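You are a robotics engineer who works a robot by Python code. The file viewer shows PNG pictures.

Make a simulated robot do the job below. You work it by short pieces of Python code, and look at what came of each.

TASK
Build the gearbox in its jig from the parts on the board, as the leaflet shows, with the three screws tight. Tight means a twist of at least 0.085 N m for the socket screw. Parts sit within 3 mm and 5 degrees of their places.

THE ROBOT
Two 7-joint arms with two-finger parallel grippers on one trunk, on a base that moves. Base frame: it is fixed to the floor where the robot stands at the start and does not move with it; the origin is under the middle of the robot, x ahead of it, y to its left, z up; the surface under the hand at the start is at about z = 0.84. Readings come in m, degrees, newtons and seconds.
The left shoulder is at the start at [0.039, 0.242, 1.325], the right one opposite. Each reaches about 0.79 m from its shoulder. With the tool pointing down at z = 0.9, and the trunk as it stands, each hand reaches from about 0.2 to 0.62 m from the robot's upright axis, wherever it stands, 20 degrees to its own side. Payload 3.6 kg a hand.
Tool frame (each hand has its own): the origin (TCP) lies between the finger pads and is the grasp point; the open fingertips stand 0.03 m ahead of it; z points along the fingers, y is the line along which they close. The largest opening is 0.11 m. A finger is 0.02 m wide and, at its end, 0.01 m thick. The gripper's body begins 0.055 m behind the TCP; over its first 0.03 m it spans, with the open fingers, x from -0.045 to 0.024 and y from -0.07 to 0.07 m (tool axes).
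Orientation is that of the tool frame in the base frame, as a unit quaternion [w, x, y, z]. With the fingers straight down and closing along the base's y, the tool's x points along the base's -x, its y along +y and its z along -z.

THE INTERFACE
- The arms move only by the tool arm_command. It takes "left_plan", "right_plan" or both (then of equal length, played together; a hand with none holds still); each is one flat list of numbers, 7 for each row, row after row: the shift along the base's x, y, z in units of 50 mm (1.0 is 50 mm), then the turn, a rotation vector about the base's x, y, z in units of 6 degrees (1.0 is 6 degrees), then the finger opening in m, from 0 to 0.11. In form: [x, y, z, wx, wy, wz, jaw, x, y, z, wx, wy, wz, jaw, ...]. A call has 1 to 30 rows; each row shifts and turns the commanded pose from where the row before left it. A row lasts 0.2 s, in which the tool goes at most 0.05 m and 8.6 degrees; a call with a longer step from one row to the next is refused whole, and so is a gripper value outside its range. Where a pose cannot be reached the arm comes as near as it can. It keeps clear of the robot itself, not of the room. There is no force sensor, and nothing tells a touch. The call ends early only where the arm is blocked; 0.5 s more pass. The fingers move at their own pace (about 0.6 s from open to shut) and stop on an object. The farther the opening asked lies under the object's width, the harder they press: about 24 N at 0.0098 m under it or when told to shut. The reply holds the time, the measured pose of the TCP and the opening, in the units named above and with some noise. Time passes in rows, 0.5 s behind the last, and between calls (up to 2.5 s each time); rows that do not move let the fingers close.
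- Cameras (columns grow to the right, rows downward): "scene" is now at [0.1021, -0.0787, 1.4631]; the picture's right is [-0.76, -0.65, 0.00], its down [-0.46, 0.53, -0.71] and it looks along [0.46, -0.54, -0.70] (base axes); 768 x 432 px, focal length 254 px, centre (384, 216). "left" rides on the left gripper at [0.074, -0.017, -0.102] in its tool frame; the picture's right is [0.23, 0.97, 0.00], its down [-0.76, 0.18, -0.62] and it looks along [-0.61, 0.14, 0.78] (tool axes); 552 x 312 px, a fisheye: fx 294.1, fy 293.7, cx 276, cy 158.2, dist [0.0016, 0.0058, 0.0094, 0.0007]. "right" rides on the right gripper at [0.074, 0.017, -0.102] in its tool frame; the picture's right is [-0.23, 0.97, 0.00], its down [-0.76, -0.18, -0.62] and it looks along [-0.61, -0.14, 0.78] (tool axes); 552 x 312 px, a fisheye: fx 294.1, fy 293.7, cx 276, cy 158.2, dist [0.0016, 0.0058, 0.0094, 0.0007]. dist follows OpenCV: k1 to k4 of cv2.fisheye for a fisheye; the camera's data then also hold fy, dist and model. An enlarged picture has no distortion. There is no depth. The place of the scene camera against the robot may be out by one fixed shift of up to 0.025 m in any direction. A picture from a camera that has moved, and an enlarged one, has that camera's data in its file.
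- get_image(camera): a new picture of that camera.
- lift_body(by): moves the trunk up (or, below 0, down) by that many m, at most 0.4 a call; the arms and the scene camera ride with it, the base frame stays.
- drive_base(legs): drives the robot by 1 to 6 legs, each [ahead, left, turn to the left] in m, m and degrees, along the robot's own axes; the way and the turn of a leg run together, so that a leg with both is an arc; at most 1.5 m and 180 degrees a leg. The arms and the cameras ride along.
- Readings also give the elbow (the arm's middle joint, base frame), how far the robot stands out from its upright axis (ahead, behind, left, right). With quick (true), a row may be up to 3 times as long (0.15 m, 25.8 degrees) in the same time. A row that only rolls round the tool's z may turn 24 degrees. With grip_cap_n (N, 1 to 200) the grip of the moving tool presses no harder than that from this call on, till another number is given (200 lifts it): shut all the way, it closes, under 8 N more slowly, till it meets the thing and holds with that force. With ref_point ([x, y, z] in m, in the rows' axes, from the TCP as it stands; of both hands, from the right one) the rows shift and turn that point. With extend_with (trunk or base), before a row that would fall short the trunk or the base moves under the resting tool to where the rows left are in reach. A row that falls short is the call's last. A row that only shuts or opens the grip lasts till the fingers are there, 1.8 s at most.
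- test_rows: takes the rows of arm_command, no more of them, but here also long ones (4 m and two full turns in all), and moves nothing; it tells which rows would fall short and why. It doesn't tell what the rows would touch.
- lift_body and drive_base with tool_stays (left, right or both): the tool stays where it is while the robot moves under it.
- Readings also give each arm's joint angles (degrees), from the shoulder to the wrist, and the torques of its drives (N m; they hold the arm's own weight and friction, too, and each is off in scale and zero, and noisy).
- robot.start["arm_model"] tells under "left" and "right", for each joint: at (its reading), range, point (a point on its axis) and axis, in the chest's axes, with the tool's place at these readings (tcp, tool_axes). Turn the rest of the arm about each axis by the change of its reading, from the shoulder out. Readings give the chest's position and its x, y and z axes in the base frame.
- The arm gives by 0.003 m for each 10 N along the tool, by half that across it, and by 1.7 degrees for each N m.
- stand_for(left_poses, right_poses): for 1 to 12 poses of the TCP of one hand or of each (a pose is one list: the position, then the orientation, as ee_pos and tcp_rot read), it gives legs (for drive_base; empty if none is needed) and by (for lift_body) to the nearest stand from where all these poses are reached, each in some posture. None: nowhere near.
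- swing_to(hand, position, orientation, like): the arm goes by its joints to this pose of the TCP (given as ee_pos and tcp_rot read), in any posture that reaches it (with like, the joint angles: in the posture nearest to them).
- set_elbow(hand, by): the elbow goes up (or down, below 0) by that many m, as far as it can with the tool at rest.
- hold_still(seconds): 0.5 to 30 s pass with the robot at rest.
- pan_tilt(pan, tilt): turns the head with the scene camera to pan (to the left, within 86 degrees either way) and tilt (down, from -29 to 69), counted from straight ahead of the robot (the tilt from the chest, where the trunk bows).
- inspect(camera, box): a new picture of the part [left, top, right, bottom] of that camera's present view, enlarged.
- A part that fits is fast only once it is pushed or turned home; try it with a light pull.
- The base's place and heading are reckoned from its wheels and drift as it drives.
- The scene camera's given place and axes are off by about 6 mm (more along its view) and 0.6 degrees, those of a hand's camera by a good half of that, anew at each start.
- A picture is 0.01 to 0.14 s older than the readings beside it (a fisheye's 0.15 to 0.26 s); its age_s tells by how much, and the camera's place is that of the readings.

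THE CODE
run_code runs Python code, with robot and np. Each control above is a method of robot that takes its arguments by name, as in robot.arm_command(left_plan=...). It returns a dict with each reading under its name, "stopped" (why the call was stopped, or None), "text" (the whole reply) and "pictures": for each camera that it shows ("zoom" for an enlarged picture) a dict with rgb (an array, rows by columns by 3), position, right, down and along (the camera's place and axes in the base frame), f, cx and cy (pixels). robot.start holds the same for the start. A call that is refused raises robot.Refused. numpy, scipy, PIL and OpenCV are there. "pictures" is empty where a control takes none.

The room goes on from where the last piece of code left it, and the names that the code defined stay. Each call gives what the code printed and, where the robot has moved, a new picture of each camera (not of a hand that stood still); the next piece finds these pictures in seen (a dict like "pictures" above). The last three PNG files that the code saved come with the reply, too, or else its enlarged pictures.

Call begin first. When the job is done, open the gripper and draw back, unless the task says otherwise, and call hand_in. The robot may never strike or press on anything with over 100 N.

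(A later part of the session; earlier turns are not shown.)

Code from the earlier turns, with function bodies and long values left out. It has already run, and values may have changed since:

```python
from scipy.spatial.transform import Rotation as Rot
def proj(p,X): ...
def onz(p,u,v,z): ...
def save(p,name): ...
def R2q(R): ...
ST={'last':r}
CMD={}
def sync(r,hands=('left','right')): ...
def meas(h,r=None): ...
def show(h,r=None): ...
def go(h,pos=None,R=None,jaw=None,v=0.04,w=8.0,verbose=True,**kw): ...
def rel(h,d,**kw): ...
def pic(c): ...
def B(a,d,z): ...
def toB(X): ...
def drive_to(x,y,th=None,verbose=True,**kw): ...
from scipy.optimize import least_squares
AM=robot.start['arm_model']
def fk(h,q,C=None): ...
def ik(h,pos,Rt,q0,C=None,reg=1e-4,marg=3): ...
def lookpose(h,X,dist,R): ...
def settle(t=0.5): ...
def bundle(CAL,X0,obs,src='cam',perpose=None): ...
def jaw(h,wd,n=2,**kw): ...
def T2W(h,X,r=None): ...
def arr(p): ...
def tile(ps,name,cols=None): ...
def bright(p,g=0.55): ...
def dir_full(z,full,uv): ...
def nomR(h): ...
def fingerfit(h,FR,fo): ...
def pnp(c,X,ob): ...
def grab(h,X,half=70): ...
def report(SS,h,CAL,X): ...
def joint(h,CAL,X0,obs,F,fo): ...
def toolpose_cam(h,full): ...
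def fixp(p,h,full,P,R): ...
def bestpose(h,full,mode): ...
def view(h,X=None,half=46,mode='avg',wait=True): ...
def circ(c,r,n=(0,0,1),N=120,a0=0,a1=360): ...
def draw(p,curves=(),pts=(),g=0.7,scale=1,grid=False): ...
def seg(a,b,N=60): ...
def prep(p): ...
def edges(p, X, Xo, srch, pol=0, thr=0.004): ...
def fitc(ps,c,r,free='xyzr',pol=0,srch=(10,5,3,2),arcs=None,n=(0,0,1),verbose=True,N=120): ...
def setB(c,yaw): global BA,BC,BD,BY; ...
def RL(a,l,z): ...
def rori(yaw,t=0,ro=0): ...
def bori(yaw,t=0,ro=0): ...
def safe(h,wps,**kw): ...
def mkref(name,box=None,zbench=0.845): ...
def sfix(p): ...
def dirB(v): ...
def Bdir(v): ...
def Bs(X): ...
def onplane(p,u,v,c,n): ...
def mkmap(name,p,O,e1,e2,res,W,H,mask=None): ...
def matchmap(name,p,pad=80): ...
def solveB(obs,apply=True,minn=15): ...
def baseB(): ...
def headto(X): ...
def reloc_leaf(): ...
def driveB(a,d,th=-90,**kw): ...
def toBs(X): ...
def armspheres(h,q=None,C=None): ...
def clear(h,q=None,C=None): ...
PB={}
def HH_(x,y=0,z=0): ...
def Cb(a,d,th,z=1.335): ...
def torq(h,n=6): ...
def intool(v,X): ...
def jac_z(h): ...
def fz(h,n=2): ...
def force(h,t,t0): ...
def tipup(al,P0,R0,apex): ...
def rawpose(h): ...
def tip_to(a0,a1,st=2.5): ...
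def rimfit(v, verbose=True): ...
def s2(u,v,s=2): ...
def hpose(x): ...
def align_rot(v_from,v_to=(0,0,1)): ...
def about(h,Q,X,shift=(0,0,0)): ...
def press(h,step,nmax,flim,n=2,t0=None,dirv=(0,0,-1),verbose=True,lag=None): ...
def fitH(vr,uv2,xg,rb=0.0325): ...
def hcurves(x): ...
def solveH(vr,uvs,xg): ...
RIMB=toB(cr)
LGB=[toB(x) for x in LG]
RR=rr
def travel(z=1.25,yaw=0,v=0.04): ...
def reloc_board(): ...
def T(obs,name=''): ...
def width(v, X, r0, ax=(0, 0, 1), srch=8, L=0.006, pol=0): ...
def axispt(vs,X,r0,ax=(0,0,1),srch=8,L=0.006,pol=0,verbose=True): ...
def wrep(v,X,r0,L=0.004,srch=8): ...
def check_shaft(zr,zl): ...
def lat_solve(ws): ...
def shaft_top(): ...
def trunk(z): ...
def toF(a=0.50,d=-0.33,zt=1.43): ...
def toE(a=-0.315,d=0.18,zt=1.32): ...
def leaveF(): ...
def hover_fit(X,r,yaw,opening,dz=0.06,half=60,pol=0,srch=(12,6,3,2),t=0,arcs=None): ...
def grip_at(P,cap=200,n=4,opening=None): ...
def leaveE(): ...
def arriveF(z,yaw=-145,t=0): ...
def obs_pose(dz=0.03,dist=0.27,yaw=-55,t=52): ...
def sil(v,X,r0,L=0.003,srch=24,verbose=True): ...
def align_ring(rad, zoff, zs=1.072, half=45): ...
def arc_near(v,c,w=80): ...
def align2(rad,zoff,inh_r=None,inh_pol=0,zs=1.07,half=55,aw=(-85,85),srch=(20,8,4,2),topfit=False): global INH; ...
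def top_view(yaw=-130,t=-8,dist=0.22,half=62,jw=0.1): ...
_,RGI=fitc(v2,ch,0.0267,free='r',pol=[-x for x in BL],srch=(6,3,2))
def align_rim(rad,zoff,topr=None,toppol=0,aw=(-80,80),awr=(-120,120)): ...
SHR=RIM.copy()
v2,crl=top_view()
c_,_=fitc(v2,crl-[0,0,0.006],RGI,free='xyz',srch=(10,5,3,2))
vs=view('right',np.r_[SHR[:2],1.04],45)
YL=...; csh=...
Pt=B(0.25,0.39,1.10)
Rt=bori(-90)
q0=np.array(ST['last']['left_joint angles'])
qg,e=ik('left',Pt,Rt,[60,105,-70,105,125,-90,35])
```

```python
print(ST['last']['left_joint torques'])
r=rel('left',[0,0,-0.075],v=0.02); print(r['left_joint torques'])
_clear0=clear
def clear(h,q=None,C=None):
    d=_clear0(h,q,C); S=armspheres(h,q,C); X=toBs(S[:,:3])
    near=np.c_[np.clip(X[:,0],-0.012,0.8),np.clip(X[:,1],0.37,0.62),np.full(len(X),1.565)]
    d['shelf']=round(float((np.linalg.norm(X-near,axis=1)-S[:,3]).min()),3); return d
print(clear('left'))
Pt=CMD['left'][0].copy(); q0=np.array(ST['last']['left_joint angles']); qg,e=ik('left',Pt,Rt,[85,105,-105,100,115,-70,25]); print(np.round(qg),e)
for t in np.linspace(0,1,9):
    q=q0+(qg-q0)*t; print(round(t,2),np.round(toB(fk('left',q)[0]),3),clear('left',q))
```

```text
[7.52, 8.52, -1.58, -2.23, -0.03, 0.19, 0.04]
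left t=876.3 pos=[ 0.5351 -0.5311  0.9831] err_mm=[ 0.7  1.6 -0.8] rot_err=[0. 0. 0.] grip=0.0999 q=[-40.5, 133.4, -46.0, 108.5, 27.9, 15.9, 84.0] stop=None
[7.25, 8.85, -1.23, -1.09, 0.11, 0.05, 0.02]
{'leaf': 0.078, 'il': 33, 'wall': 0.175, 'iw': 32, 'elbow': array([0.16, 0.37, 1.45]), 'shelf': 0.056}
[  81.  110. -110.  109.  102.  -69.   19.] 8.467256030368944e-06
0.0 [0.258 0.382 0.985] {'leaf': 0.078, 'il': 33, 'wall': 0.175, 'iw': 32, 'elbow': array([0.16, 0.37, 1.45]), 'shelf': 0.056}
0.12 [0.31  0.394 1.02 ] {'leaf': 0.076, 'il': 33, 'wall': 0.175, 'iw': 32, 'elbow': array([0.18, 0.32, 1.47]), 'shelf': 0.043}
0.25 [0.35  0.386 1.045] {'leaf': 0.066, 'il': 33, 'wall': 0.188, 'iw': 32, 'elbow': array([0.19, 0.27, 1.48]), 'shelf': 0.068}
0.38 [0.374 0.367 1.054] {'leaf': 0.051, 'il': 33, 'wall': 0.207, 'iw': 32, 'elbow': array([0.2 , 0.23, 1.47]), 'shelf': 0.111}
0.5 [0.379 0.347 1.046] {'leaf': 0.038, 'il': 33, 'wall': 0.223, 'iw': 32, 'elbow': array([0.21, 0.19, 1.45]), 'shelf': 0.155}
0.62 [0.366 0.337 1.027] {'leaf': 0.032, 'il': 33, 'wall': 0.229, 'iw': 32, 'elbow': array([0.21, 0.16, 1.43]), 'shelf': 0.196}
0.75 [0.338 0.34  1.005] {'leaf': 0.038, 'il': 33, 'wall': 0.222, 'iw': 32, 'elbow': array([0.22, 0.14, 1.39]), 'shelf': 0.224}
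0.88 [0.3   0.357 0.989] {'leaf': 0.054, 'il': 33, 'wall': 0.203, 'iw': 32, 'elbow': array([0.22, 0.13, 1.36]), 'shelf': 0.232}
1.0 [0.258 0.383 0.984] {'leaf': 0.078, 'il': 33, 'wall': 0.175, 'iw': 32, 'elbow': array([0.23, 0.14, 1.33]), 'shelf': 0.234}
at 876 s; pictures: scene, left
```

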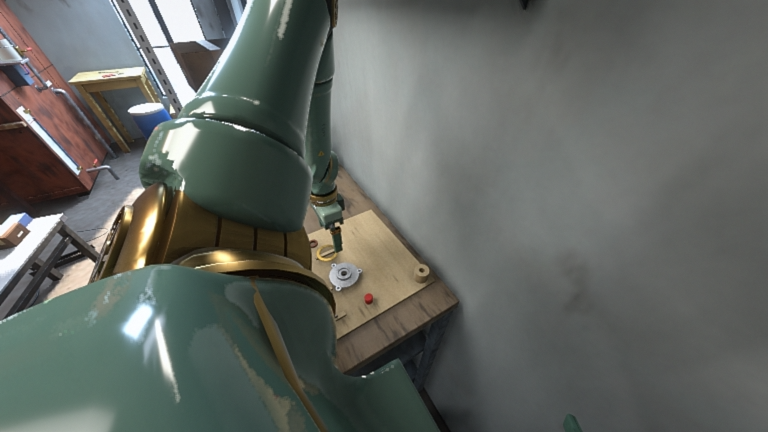

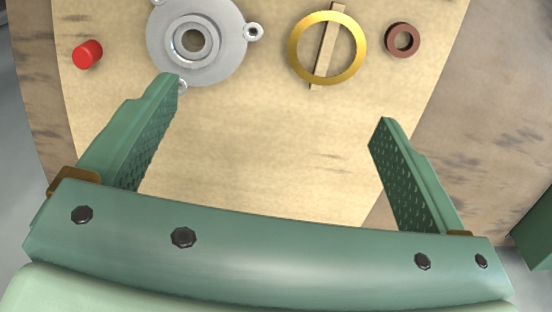

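```python
q0=np.array(ST['last']['left_joint angles'])
for bd,zt,Pb in [(0.08,1.32,(0.25,0.45,0.99)),(0.08,1.28,(0.22,0.45,0.99)),(0.02,1.30,(0.18,0.44,1.0)),(0.0,1.30,(0.12,0.42,1.0)),(0.18,1.25,(0.25,0.46,0.97))]:
    C=Cb(-0.315,bd,-90,zt); qa,e1=ik('left',B(*Pb),Rt,q0,C); qg,e2=ik('left',B(*Pb),Rt,[85,95,-105,100,115,-70,25],C)
    cl=[clear('left',qa+(qg-qa)*t,C) for t in np.linspace(0,1,11)]; zmin=min(fk('left',qa+(qg-qa)*t,C)[0][2] for t in np.linspace(0,1,11))
    print(bd,zt,Pb,np.round(qa),np.round(qg),round(e1+e2,4),{k:min(c[k] for c in cl) for k in ('leaf','wall','shelf')},round(zmin,3))
```

```text
0.08 1.32 (0.25, 0.45, 0.99) [-52. 133. -15.  85. -32.  35. 143.] [  84.   83. -106.   85.  113.  -77.   24.] 0.0 {'leaf': 0.077, 'wall': 0.108, 'shelf': 0.103} 0.972
0.08 1.28 (0.22, 0.45, 0.99) [-43. 144. -25.  96. -13.  31. 133.] [  87.   87. -100.   96.  113.  -86.   35.] 0.0 {'leaf': 0.076, 'wall': 0.108, 'shelf': 0.087} 0.971
0.02 1.3 (0.18, 0.44, 1.0) [-49. 142. -10.  90. -35.  36. 155.] [  90.   76. -105.   90.  113.  -84.   39.] 0.0 {'leaf': 0.059, 'wall': 0.118, 'shelf': 0.11} 0.969
0.0 1.3 (0.12, 0.42, 1.0) [-48. 144.  -5.  98. -43.  34. 169.] [  91.   73. -107.   99.  110.  -84.   51.] 0.0046 {'leaf': 0.052, 'wall': 0.128, 'shelf': 0.113} 0.97
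0.18 1.25 (0.25, 0.46, 0.97) [-33. 142. -43. 108.   5.  25. 108.] [ 84. 105. -97. 108. 111. -84.  28.] 0.0 {'leaf': 0.089, 'wall': 0.096, 'shelf': 0.071} 0.964
at 876 s; pictures: none, as the robot has not moved
```

```python
X=B(-0.315,0.08,0); r=drive_to(X[0],X[1],tool_stays='left'); print(clear('left'),r['left_joint angles'])
r=safe('left',[(B(0.25,0.45,0.99),Rt)],v=0.02); print(clear('left'))
qa=np.array(ST['last']['left_joint angles']); qg,e2=ik('left',CMD['left'][0],Rt,[85,90,-105,90,115,-75,25])
cl=[clear('left',qa+(qg-qa)*t) for t in np.linspace(0,1,15)]; mins={k:min(c[k] for c in cl) for k in ('leaf','wall','shelf')}; print(np.round(qg),mins,min(fk('left',qa+(qg-qa)*t)[0][2] for t in np.linspace(0,1,15)))
if min(mins.values())>0.055:
    r=robot.swing_to(hand='left',position=[float(x) for x in CMD['left'][0]],orientation=R2q(Rt),like=[float(x) for x in qg]); sync(r); show('left'); print(clear('left'))
```

```text
base [0.0667, -0.0968, -105.4] None
{'leaf': 0.075, 'il': 33, 'wall': 0.178, 'iw': 32, 'elbow': array([0.13, 0.34, 1.43]), 'shelf': 0.078} [-54.3, 144.3, -35.7, 97.5, 28.7, 27.1, 93.0]
left t=879.8 pos=[ 0.5091 -0.5962  0.9893] err_mm=[-0.3 -0.6 -0.7] rot_err=[ 0.18  0.14 -0.27] grip=0.0999 q=[-58.4, 146.5, -27.7, 86.3, 12.3, 34.1, 111.3] stop=None
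{'leaf': 0.146, 'il': 33, 'wall': 0.107, 'iw': 32, 'elbow': array([0.11, 0.36, 1.42]), 'shelf': 0.087}
[  84.   83. -106.   87.  112.  -77.   25.] {'leaf': 0.013, 'wall': 0.107, 'shelf': 0.065} 0.9633436014184312
at 880 s; pictures: scene, right, left
```

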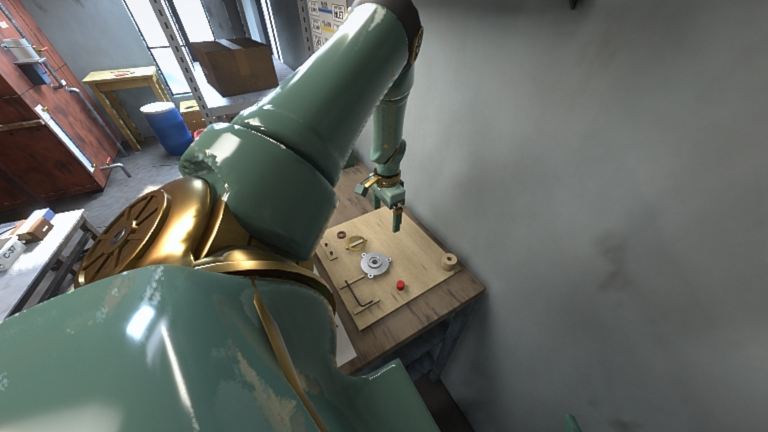

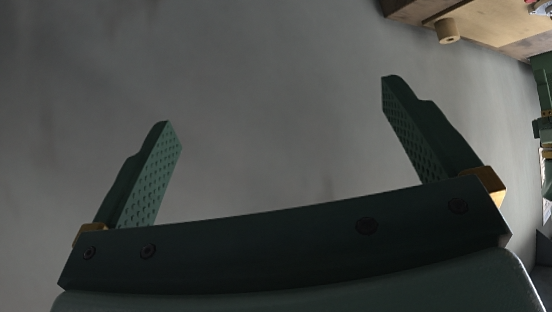

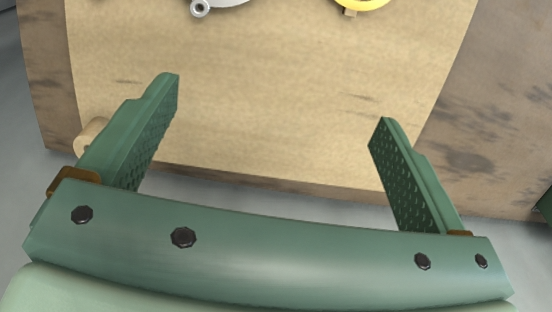

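```python
def projpos(h,q,P):
    rg=np.array(AM[h]['range']); lo,hi=rg[:,0]+3,rg[:,1]-3; q=np.clip(q,lo+.1,hi-.1)
    return least_squares(lambda x:np.r_[fk(h,x)[0]-P,0.02*np.radians(x-q)],q,bounds=(lo,hi),x_scale=57.).x
Pc=CMD['left'][0].copy()
WQ=[projpos('left',qa+(qg-qa)*t,Pc) for t in (0.2,0.4,0.6,0.8)]+[qg]; prev=qa; okk=True
for q in WQ:
    cl=[clear('left',prev+(q-prev)*t) for t in np.linspace(0,1,6)]; mins={k:min(c[k] for c in cl) for k in ('leaf','wall','shelf')}
    p_,R_,_=fk('left',q); print(np.round(q),np.round(toB(p_),3),np.round(dirB(R_[:,2]),2),mins); prev=q; okk&=min(mins.values())>0.05
if okk:
    for q in WQ:
        p_,R_,_=fk('left',q)
        r=robot.swing_to(hand='left',position=[float(x) for x in p_],orientation=R2q(Rot.from_matrix(R_)),like=[float(x) for x in q]); sync(r); print(r['left_joint angles'],r['stopped'],clear('left'))
        if r['stopped'] or np.abs(np.array(r['left_joint angles'])-q).max()>25: break
```

```text
[-41. 125. -25.  96.  33.  15.  94.] [0.25  0.45  0.991] [-0.07  0.38 -0.92] {'leaf': 0.117, 'wall': 0.107, 'shelf': 0.083}
[  4. 101. -49. 102.  52.  -4.  77.] [0.25 0.45 0.99] [-0.02  0.61 -0.79] {'leaf': 0.086, 'wall': 0.122, 'shelf': 0.118}
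[ 33.  97. -68. 103.  74. -28.  60.] [0.25 0.45 0.99] [ 0.06  0.49 -0.87] {'leaf': 0.086, 'wall': 0.12, 'shelf': 0.245}
[ 60.  92. -86.  98.  95. -53.  43.] [0.25 0.45 0.99] [ 0.04  0.28 -0.96] {'leaf': 0.096, 'wall': 0.12, 'shelf': 0.272}
[  84.   83. -106.   87.  112.  -77.   25.] [0.25 0.45 0.99] [-0. -0. -1.] {'leaf': 0.111, 'wall': 0.108, 'shelf': 0.26}
[-40.5, 125.0, -25.6, 96.2, 30.6, 14.9, 96.5] None {'leaf': 0.117, 'il': 33, 'wall': 0.134, 'iw': 35, 'elbow': array([0.19, 0.26, 1.42]), 'shelf': 0.12}
[4.4, 101.3, -50.0, 102.4, 51.0, -4.8, 78.5] None {'leaf': 0.084, 'il': 17, 'wall': 0.124, 'iw': 35, 'elbow': array([0.24, 0.14, 1.36]), 'shelf': 0.247}
[32.1, 97.2, -67.4, 103.7, 73.4, -27.9, 60.7] None {'leaf': 0.094, 'il': 16, 'wall': 0.122, 'iw': 35, 'elbow': array([0.24, 0.13, 1.33]), 'shelf': 0.273}
[37.0, 92.1, -63.6, 97.5, 95.9, -51.8, 42.1] None {'leaf': 0.111, 'il': 14, 'wall': 0.128, 'iw': 35, 'elbow': array([0.24, 0.14, 1.31]), 'shelf': 0.278}
[75.6, 83.7, -96.4, 87.1, 111.5, -78.1, 25.8] None {'leaf': 0.125, 'il': 12, 'wall': 0.109, 'iw': 32, 'elbow': array([0.24, 0.18, 1.3 ]), 'shelf': 0.267}
at 888 s; pictures: scene
```

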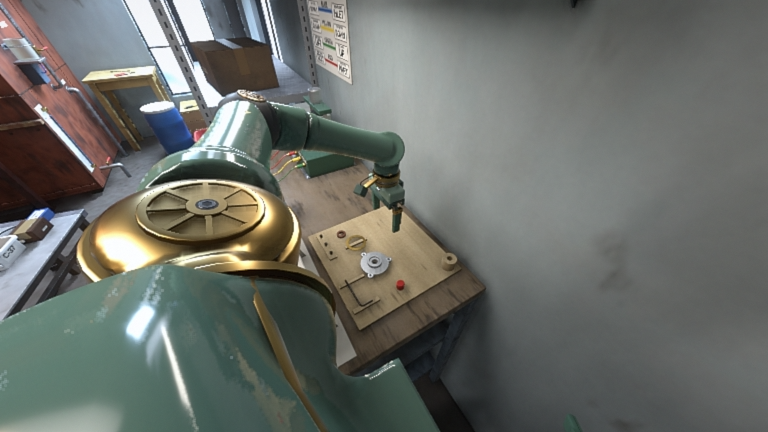

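```python
r=driveB(-0.315,0.18,tool_stays='left'); print(clear('left'))
r=robot.pan_tilt(pan=35,tilt=-20); ST['last']=r; save(pic('scene'),'b.png')
headto(B(0.22,0.42,0.87)); sync(settle())
v=reloc_board(); print(clear('left'))
c,c2,v=hover_fit(B(*PB['shim']),0.0315,-90,0.078,dz=0.06,half=95,pol=YL)
print(np.round(toB(c2),4),meas('left')[0]-CMD['left'][0],ST['last']['left_joint angles'])
tile([draw(v,[circ(c2,0.0315)])],'a.png')
```

```text
{'leaf': 0.141, 'il': 13, 'wall': 0.108, 'iw': 32, 'elbow': array([0.24, 0.2 , 1.32]), 'shelf': 0.235}
reloc n 84 shift mm [ 1.6 -2.6] yaw 0.16 med px 0.3
{'leaf': 0.156, 'il': 2, 'wall': 0.087, 'iw': 20, 'elbow': array([0.24, 0.19, 1.33]), 'shelf': 0.206}
circle [ 0.5765 -0.5285  0.8583] dia mm 63.0 med px [0.38] n [89]
shift [ 0.7 -0.7  0. ] free-z [-0.2  0.6 -1.8] {'leaf': 0.081, 'il': 15, 'wall': 0.186, 'iw': 32, 'elbow': array([0.23, 0.16, 1.3 ]), 'shelf': 0.235}
[0.2956 0.3711 0.8565] [-0.001  -0.0003  0.001 ] [91.2, 104.4, -129.6, 94.5, 101.7, -56.8, 6.4]
at 899 s; pictures: scene, right, left, b.png, a.png
```

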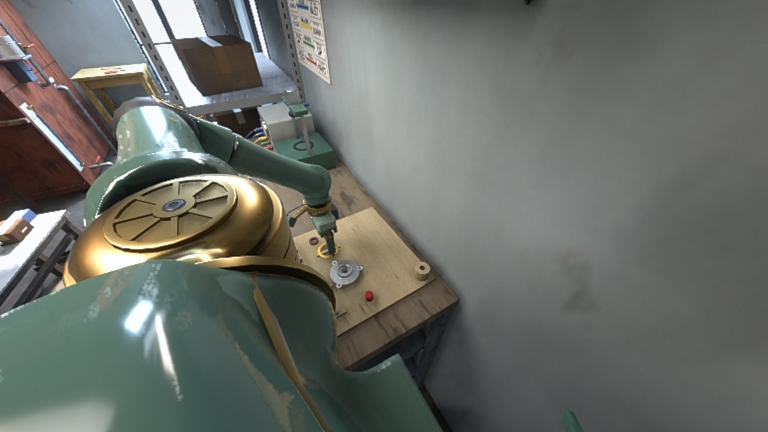

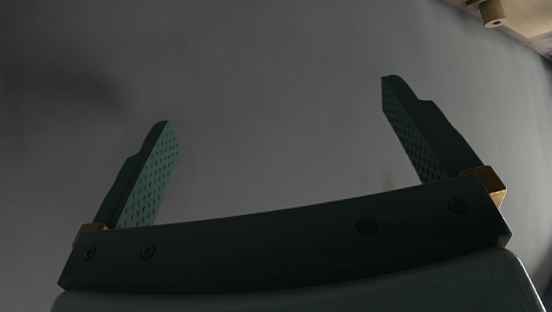

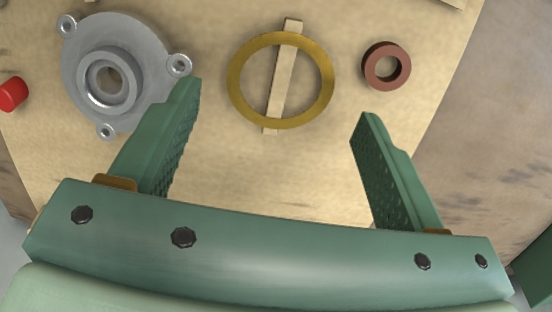

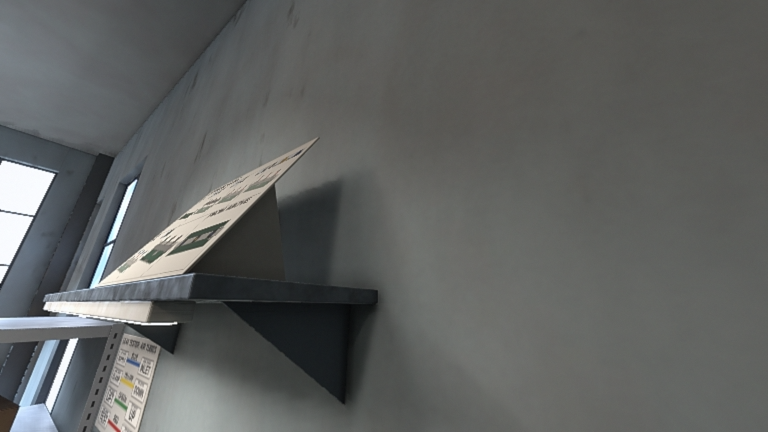

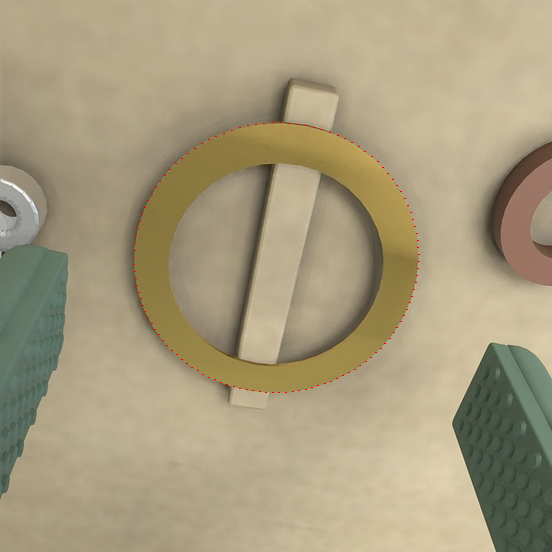

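```python
jaw('left',0.072,2)
go('left',np.r_[c2[:2],c2[2]+0.036],v=0.01,verbose=False); go('left',np.r_[c2[:2],c2[2]+0.0295],v=0.003)
def shim_in():
    v=view('left',T2W('left',[0,0,0.028]),92,mode='cmd'); ch,_=fitc(v,CMD['left'][0]+CMD['left'][1].apply([0,0,0.0285]),0.0315,free='xyz',pol=YL,srch=(10,5,3,2),verbose=False)
    ci,_=fitc(v,ch,0.0235,free='xyz',pol=[-x for x in YL],srch=(4,2),verbose=False); print('in tool',np.round(intool(v,ch)*1000,2),np.round(intool(v,ci)*1000,2)); return v,ch,ci
v,ch,ci=shim_in(); zt=(intool(v,ch)[2]+intool(v,ci)[2])/2
if zt>0.0281:
    rel('left',[0,0,-(zt-0.0275)],verbose=False); v,ch,ci=shim_in()
tile([draw(v,[circ(ch,0.0315),circ(ci,0.0235)])],'a.png')
```

```text
left t=902.4 pos=[ 0.5755 -0.5291  0.8877] err_mm=[-0.6 -0.   1.7] rot_err=[-0.09 -0.07 -0.18] grip=0.0715 q=[80.2, 97.0, -129.5, 89.4, 104.7, -43.8, 1.7] stop=None
in tool [-1.01 -1.32 29.2 ] [-0.73 -1.44 29.21]
in tool [-0.79 -1.46 26.7 ] [-0.53 -1.57 26.77]
at 904 s; pictures: scene, left, a.png
```

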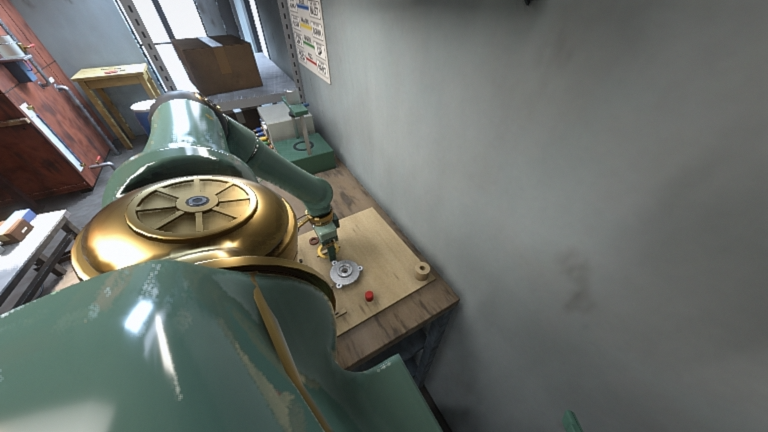

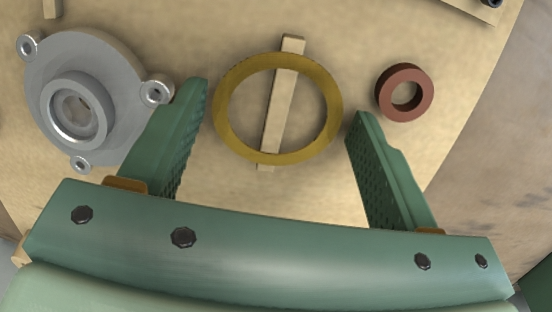

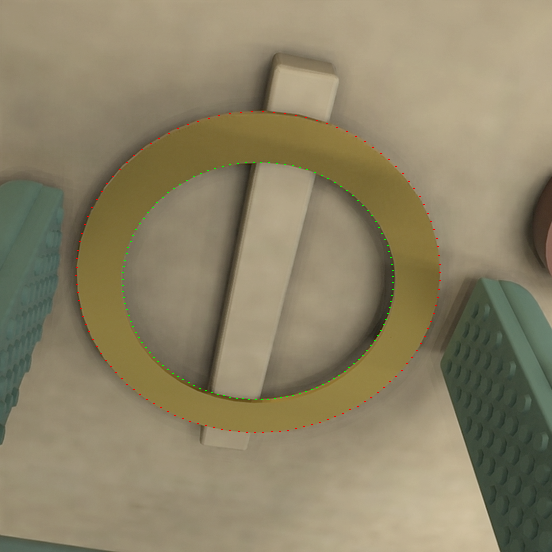

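```python
d_=CMD['left'][1].apply([-0.0006,-0.0015,0]); rel('left',d_,verbose=False); v,ch,ci=shim_in()
jaw('left',0.0,6,grip_cap_n=12); print(ST['last']['left_grip_width']); v,ch,ci=shim_in()
rel('left',[0,0,0.01],v=0.003,verbose=False); rel('left',[0,0,0.04],v=0.01)
v,ch,ci=shim_in(); INH=intool(v,(ch+ci)/2)
def fit_tilt(v,c,r,pol,n0=(0,0,1),srch=(4,2,2),arcs=[(0,360)]):
    x=np.r_[c,n0[0]/n0[2],n0[1]/n0[2]]
    def mk(x,dr=0): return [circ(x[:3],r+dr,[x[3],x[4],1],int(120*(b-a)/360),a,b) for a,b in arcs]
    for s_ in srch:
        e=[edges(v,A,Bo,s_,pol) for A,Bo in zip(mk(x),mk(x,5e-4))]; e=[np.concatenate([k[j] for k in e]) for j in range(4)]
        s=least_squares(lambda y:np.sum((proj(v,np.concatenate(mk(x+y*1e-3)))-e[0])*e[1],1)[e[2]],np.zeros(5),loss='cauchy',f_scale=0.6); x=x+s.x*1e-3
    print('tilt deg (a,d)',np.round(np.degrees(dirB(np.array([x[3],x[4],0]))[:2]),2),'med',np.median(np.abs(s.fun)).round(2)); return x
fit_tilt(v,ch,0.0315,YL)
tile([draw(v,[circ(ch,0.0315),circ(ci,0.0235)])],'a.png')
```

```text
in tool [-0.32 -0.29 27.39] [-0.1  -0.4  27.52]
0.0622
in tool [-0.58 -0.21 26.75] [-0.34 -0.3  26.82]
left t=909.6 pos=[ 0.576  -0.5312  0.9354] err_mm=[ 1.5 -1.9  1.1] rot_err=[-0.09 -0.07 -0.02] grip=0.0622 q=[80.3, 104.8, -119.0, 96.2, 103.9, -56.5, 6.1] stop=None
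in tool [-0.65 -0.1  26.85] [-0.13 -0.21 26.44]
tilt deg (a,d) [ 0.14 -0.81] med 0.2
at 910 s; pictures: scene, left, a.png
```

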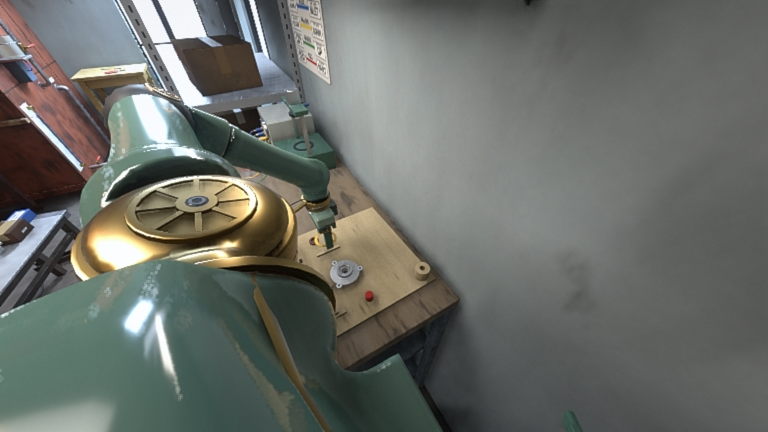

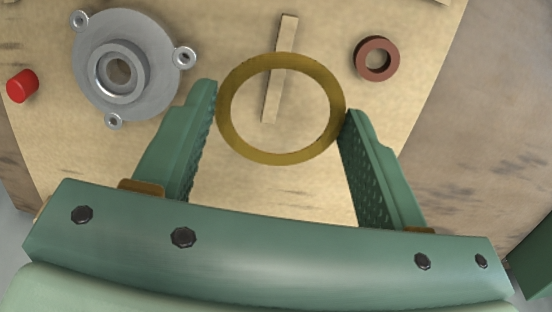

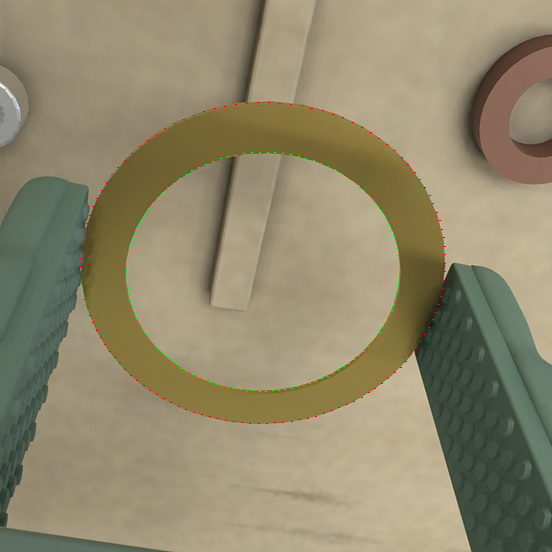

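```python
def leaveE():
    P=toB(CMD['left'][0]); wp=[(B(P[0],P[1],max(P[2],1.0)),None),(B(min(P[0],0.3),max(min(P[1],0.44),0.38),1.10),None),(B(0.24,0.39,1.15),bori(-90)),(B(0.22,0.38,1.2),None),(RL(0.17,0.50,1.23),rori(0))]
    for w in wp:
        cl=clear('left')
        if cl['shelf']<0.06 or ST['last']['left_joint angles'][5]>0: print('posture!',cl,ST['last']['left_joint angles']); return None
        r=safe('left',[w],verbose=False,v=0.035)
        if not r or ST['fail']: return None
    return r
if leaveE() and toF():
    obs_pose(0.03); arriveF(1.089+0.008+INH[2]); RIM=B(*RIMB)
    v,ch,ci=shim_in(); fit_tilt(v,ch,0.0315,YL)
    r=go('left',np.r_[RIM[:2],1.0397+0.005+0.03],v=0.01)
    vs=view('right',RIM+[0,0,0.01],50); vl=view('left',RIM+[0,0,0.0],110,mode='cmd')
    tile([draw(vs,[circ(RIM,RR)]),draw(vl,[circ(RIM,RR)])],'a.png')
```

```text
reloc n 478 shift mm [-5.5  3.2] yaw -0.27 med px 0.39
base in bench [  0.4659  -0.4357 -90.4989]
reloc n 395 shift mm [ 3.5 -4. ] yaw -0.04 med px 0.13
base in bench [  0.4975  -0.3304 -89.9604]
left t=940.1 pos=[ 0.8708 -0.3813  1.1227] err_mm=[ 0.8 -0.9 -0.9] rot_err=[0.11 0.02 0.05] grip=0.0622 q=[55.2, 7.2, -55.4, 75.8, 95.2, -131.6, 44.9] stop=None
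in tool [-0.59 -0.14 26.72] [-0.14 -0.18 26.29]
tilt deg (a,d) [ 1.15 -0.14] med 0.36
left t=942.0 pos=[ 0.8708 -0.3801  1.0745] err_mm=[ 0.8  0.3 -0.2] rot_err=[0.11 0.02 0.16] grip=0.0622 q=[51.2, 5.9, -55.8, 70.9, 85.3, -122.4, 36.3] stop=None
at 943 s; pictures: scene, right, left, a.png
```

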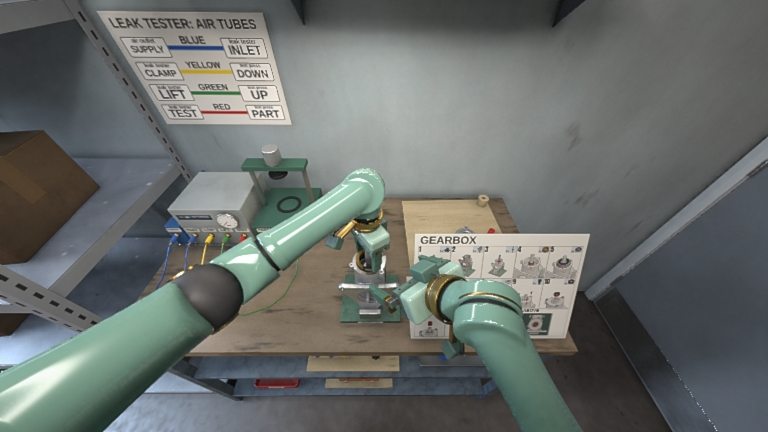

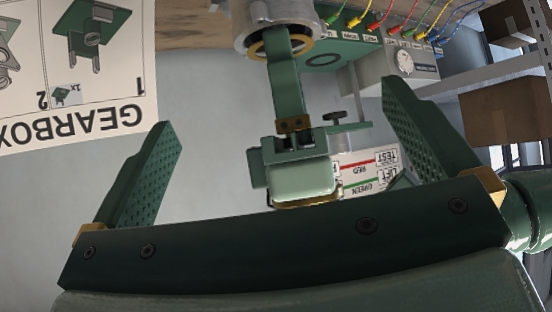

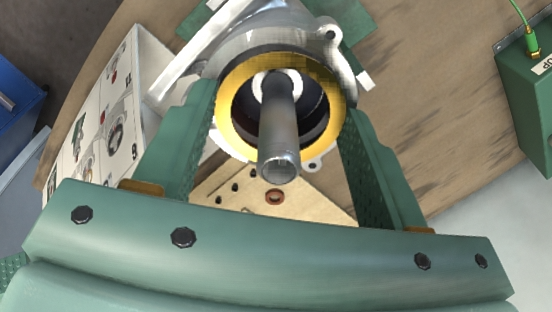

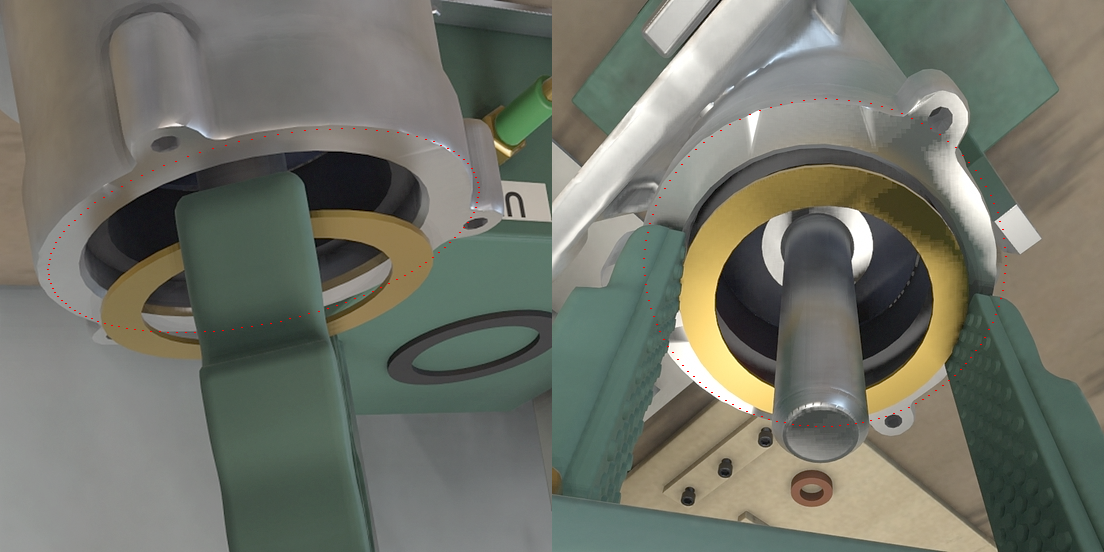

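```python
a0=arc_near(vs,RIM); SHR,_=fitc(vs,RIM,RR,free='xy',srch=(16,8,4,2),arcs=[[(a0-120,a0+120)]])
a0=arc_near(vl,RIM); SHL,_=fitc(vl,RIM,RR,free='xy',srch=(14,8,4,2),arcs=[[(a0-80,a0+80)]])
INH=np.array([-0.0005,-0.00014,0.0267])
for i in range(4):
    off,vs,vl,a,b,c,C=align_rim(0.0315,0,topr=0.0315,toppol=YL)
    if i>0 and np.linalg.norm(off)<0.00028: break
    P=CMD['left'][0]-off; go('left',np.r_[P[:2],1.077],verbose=False); go('left',np.r_[P[:2],1.0712],v=0.003)
tile([draw(vs,[circ(a,RR),circ(b,0.0315)]),draw(vl,[circ(c,RR),circ(C,0.0315)])],'a.png')
```

```text
circle [ 0.868  -0.3791  1.0397] dia mm 81.43 med px [0.24] n [64]
circle [ 0.8686 -0.3794  1.0397] dia mm 81.43 med px [0.39] n [42]
  sil z 1.07 off -0.22 dia 16.97
circle [ 0.8677 -0.3744  1.0513] dia mm 63.0 med px [0.48] n [77]
part - rim [1.43 0.27 0.  ] left only [1.1  0.82]
left t=944.7 pos=[ 0.8688 -0.3811  1.0714] err_mm=[ 0.1 -1.3  0.2] rot_err=[0.11 0.02 0.16] grip=0.0622 q=[51.1, 5.7, -55.9, 70.4, 84.7, -121.7, 35.7] stop=None
  sil z 1.07 off -0.33 dia 16.91
circle [ 0.8661 -0.3731  1.0489] dia mm 63.0 med px [0.49] n [74]
part - rim [0.34 0.64 0.  ] left only [0.15 1.12]
left t=946.6 pos=[ 0.868  -0.3807  1.0711] err_mm=[-0.5 -1.6 -0.1] rot_err=[0.11 0.02 0.16] grip=0.0622 q=[51.0, 5.6, -56.0, 70.3, 84.5, -121.5, 35.6] stop=None
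  sil z 1.07 off -0.13 dia 16.98
circle [ 0.866  -0.3725  1.0474] dia mm 63.0 med px [0.53] n [75]
part - rim [-0.12 -0.34  0.  ] left only [-0.32  0.01]
left t=948.4 pos=[ 0.8689 -0.38    1.0706] err_mm=[ 0.3 -0.6 -0.6] rot_err=[0.11 0.02 0.16] grip=0.0622 q=[51.1, 5.7, -56.0, 70.5, 84.7, -121.6, 35.8] stop=None
  sil z 1.07 off -0.29 dia 16.95
circle [ 0.866  -0.3729  1.0485] dia mm 63.0 med px [0.52] n [74]
part - rim [-0.02  0.25  0.  ] left only [-0.18  0.66]
at 949 s; pictures: scene, left, a.png
```

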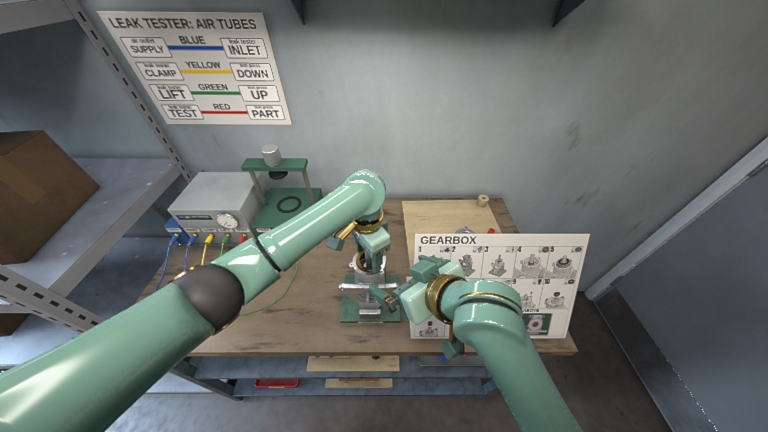

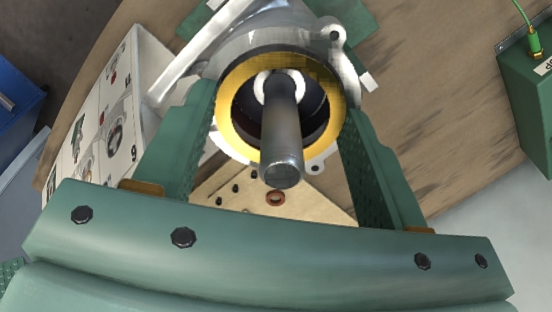

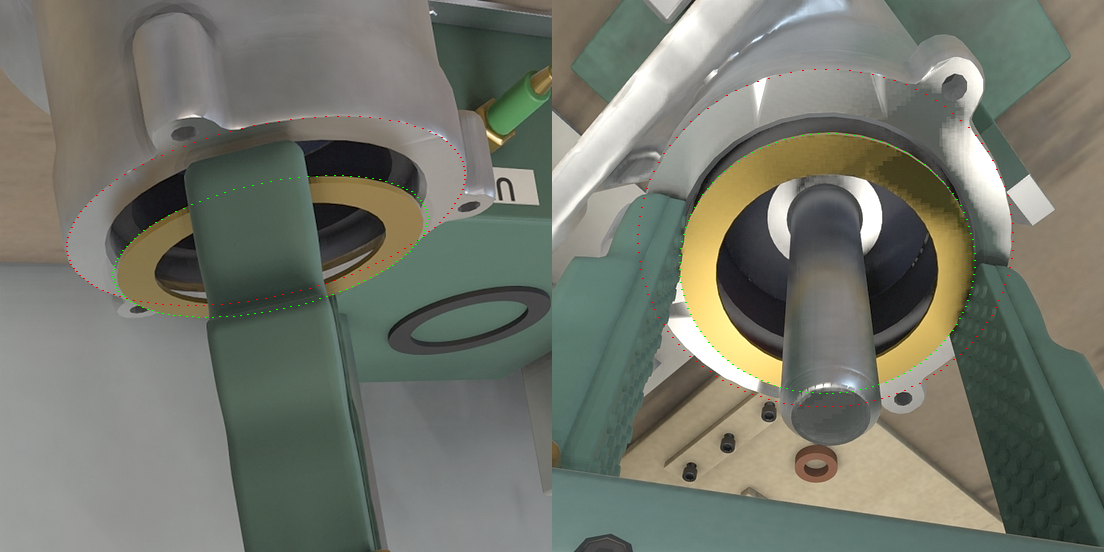

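```python
jaw('left',0.072,3); settle(1.0); rel('left',[0,0,0.065],v=0.015)
v2,crl=top_view()
c_,_=fitc(v2,crl-[0,0,0.006],0.0235,free='xyz',srch=(10,5,3,2),pol=[-x for x in YL]); print('shim top below rim',(c_-crl)*1000); fit_tilt(v2,c_,0.0235,[-x for x in YL])
vs=view('right',np.r_[SHR[:2],1.04],45)
tile([draw(v2,[circ(crl,RR),circ(c_,0.0235)],g=0.6),draw(vs,g=0.6)],'a.png')
```

```text
left t=952.4 pos=[ 0.8683 -0.3802  1.1358] err_mm=[-0.3 -0.8 -0.4] rot_err=[0.11 0.02 0.16] grip=0.0721 q=[57.0, 7.4, -56.4, 76.7, 98.4, -133.1, 47.6] stop=None
circle [ 0.8691 -0.3799  1.0388] dia mm 81.43 med px [0.31] n [99]
circle [ 0.8691 -0.3802  1.0332] dia mm 47.0 med px [0.16] n [108]
shim top below rim [ 0.0106 -0.3732 -5.6069]
tilt deg (a,d) [0.3  0.71] med 0.1
at 954 s; pictures: scene, left, a.png
```

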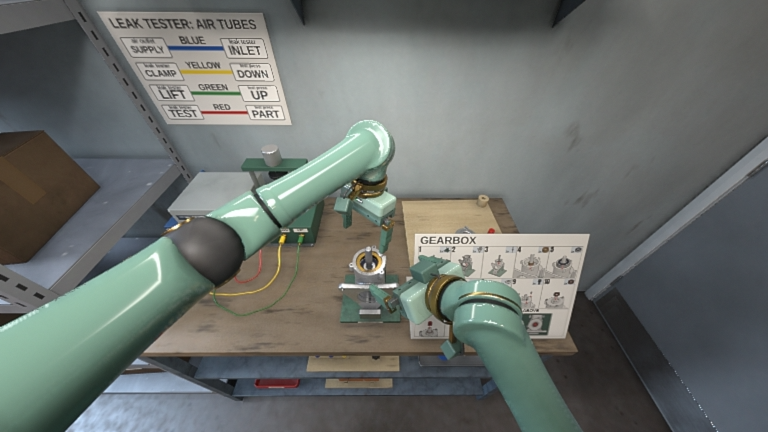

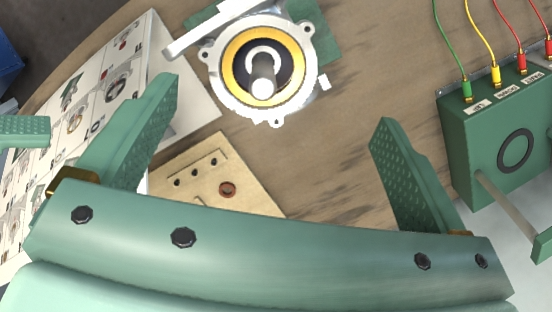

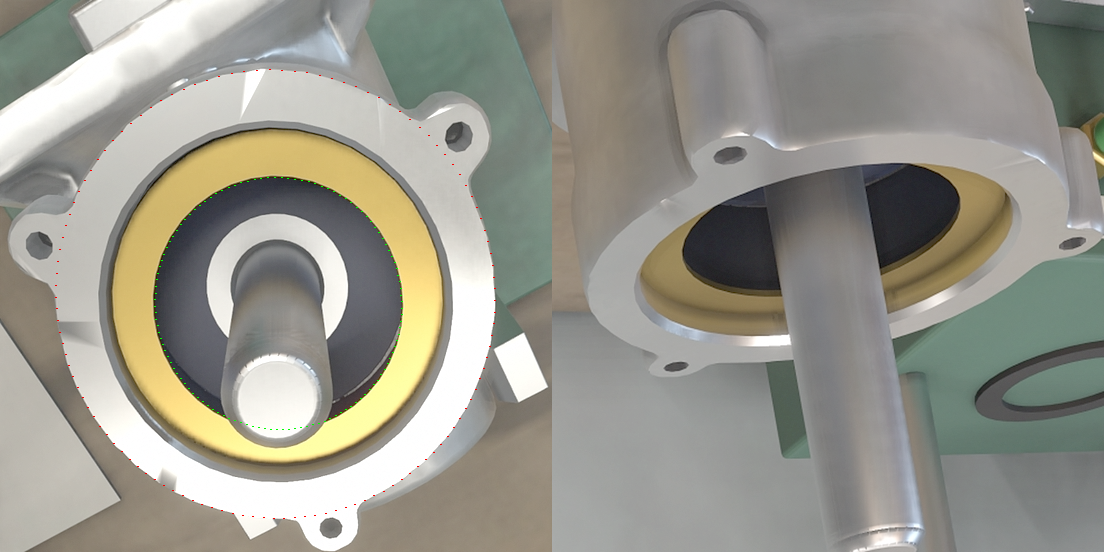

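```python
def look(X,y,t,d,half,mode='avg',jw=None,ro=0):
    w_=lookpose('left',X,d,bori(y,t,ro)); q,e=ik('left',w_[0],w_[1],ST['last']['left_joint angles']); cl=clear('left',q)
    if min(cl['leaf'],cl['wall'])<0.025 or cl['shelf']<0.06 or q[5]>-25: print('skip',y,t,cl,np.round(q)); return None
    if not safe('left',[w_],jaw=jw,verbose=False,v=0.03): return None
    print(np.round(toB(w_[0]),3),ST['last']['left_joint angles'],clear('left')); return view('left',X,half,mode=mode)
if leaveF() and toE():
    v=reloc_board()
    X=B(*PB['cover']); VP=[look(X,y,t,d,88,jw=0.11) for y,t,d in [(-90,-15,0.22),(-145,0,0.21),(-90,14,0.21)]]; VP=[v for v in VP if v]
    cc,rc=fitc(VP,X,0.0407,srch=(8,4,2)); print(toB(cc))
    tile([draw(v,[circ(cc,rc)],g=1.0) for v in VP],'a.png')
```

```text
reloc n 566 shift mm [0.1 0.8] yaw 0.36 med px 0.73
base in bench [ -0.1081  -0.4663 -90.517 ]
reloc n 53 shift mm [1.4 2.1] yaw 0.07 med px 0.22
[0.2   0.4   0.972] [14.3, 99.6, -52.2, 110.4, 110.1, -74.0, 35.1] {'leaf': 0.128, 'il': 33, 'wall': 0.111, 'iw': 20, 'elbow': array([0.24, 0.24, 1.35]), 'shelf': 0.193}
[0.204 0.384 0.963] [17.0, 108.2, -67.3, 117.6, 92.8, -41.4, -25.9] {'leaf': 0.105, 'il': 33, 'wall': 0.154, 'iw': 30, 'elbow': array([0.23, 0.22, 1.39]), 'shelf': 0.171}
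skip -90 14 {'leaf': 0.041, 'il': 33, 'wall': 0.228, 'iw': 32, 'elbow': array([0.23, 0.17, 1.4 ]), 'shelf': 0.196} [ 34. 113. -94. 124.  55. -19.  45.]
circle [ 0.4731 -0.5165  0.8629] dia mm 80.85 med px [0.96, 0.15] n [66, 108]
[0.1928 0.3833 0.8629]
at 985 s; pictures: scene, right, left, a.png
```

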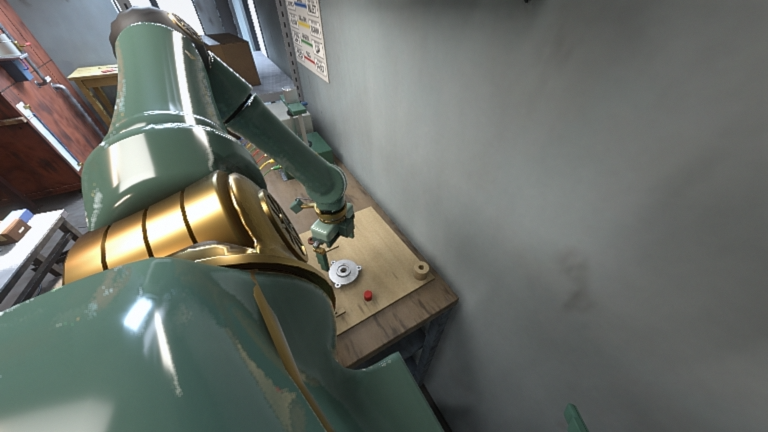

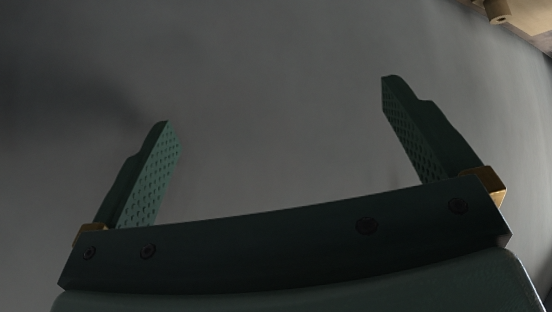

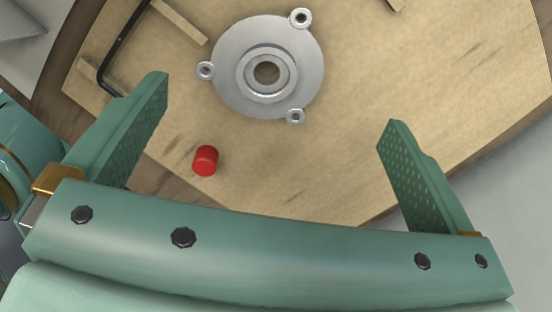

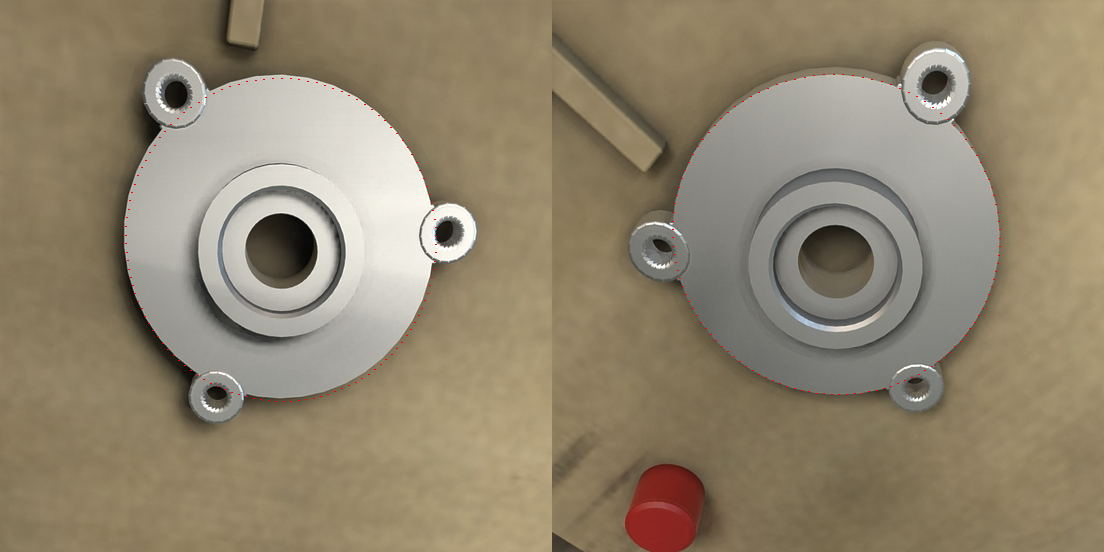

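```python
v=VP[1]
c=T([(VP[0],281,251),(VP[1],284,265)],'boss'); cb_,rb_=fitc(VP,c,0.0205,srch=(6,3,2)); print(toB(cb_))
cb1,_=fitc(v,cb_,rb_,free='xyz',srch=(4,2)); cc1,_=fitc(v,cc,RR,free='xyz',srch=(4,2)); print('boss-disc',(cb1-cc1)*1000)
_,rrec=fitc(v,cb1,0.0158,free='r',srch=(4,2)); ch_,rh_=fitc(v,cb1-[0,0,0.005],0.0093,free='zr',srch=(6,3,2),pol=1); print('recess floor below boss',(cb1-ch_)[2])
CLG=[]
for uv in [(384,86),(107,250),(365,388)]:
    c,r_=fitc(v,onz(v,*uv,cc1[2]+0.001),0.0075,free='xyr',srch=(4,2)); CLG.append(c); d=dirB(c-cc1); print(np.round(d*1000,2),np.degrees(np.arctan2(d[1],d[0])),np.hypot(d[0],d[1]))
    fitc(v,c,0.0046,free='r',srch=(4,2))
print([np.degrees(np.arctan2(*(np.array(l)-RIMB)[1::-1])) for l in LGB])
zl=view('left',CLG[0],30); zl2=view('left',CLG[1],30); tile([draw(zl),draw(zl2)],'a.png')
PB['boss']=toB(cb1)
r=driveB(-0.39,0.14,tool_stays='left'); print(clear('left'),ST['last']['left_joint angles'])
```

```text
boss [0.1925 0.383  0.869 ] [0.65, 0.65]
circle [ 0.4727 -0.5158  0.8721] dia mm 41.6 med px [0.14, 1.14] n [119, 65]
[0.1923 0.3827 0.8721]
circle [ 0.4731 -0.5165  0.8728] dia mm 41.6 med px [0.1] n [120]
circle [ 0.4726 -0.5168  0.8615] dia mm 81.43 med px [0.13] n [109]
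boss-disc [ 0.4822  0.2971 11.3301]
circle [ 0.4731 -0.5165  0.8728] dia mm 32.06 med px [0.12] n [119]
circle [ 0.4731 -0.5165  0.868 ] dia mm 18.56 med px [0.07] n [120]
recess floor below boss 0.004871814715815215
circle [ 0.517  -0.5148  0.8625] dia mm 15.15 med px [0.29] n [117]
[ 42.48 -13.25   1.  ] -17.322629947621913 0.0444954438298488
circle [ 0.517  -0.5148  0.8625] dia mm 8.65 med px [0.31] n [110]
circle [ 0.4497 -0.4792  0.8625] dia mm 14.76 med px [0.24] n [120]
[-31.76 -30.5    1.  ] -136.16211730274708 0.04403811891415986
circle [ 0.4497 -0.4792  0.8625] dia mm 8.23 med px [0.74] n [95]
circle [ 0.4527 -0.5557  0.8625] dia mm 14.96 med px [0.23] n [120]
[-9.28 42.74  1.  ] 102.24626557876773 0.043731491500074035
circle [ 0.4527 -0.5557  0.8625] dia mm 6.79 med px [0.26] n [120]
[np.float64(-135.71088963220848), np.float64(-15.835243711487761), np.float64(104.15767366560414)]
{'leaf': 0.105, 'il': 33, 'wall': 0.154, 'iw': 30, 'elbow': array([0.16, 0.18, 1.36]), 'shelf': 0.223} [19.5, 101.0, -61.2, 96.5, 112.5, -52.7, -45.9]
at 989 s; pictures: scene, right, a.png
```

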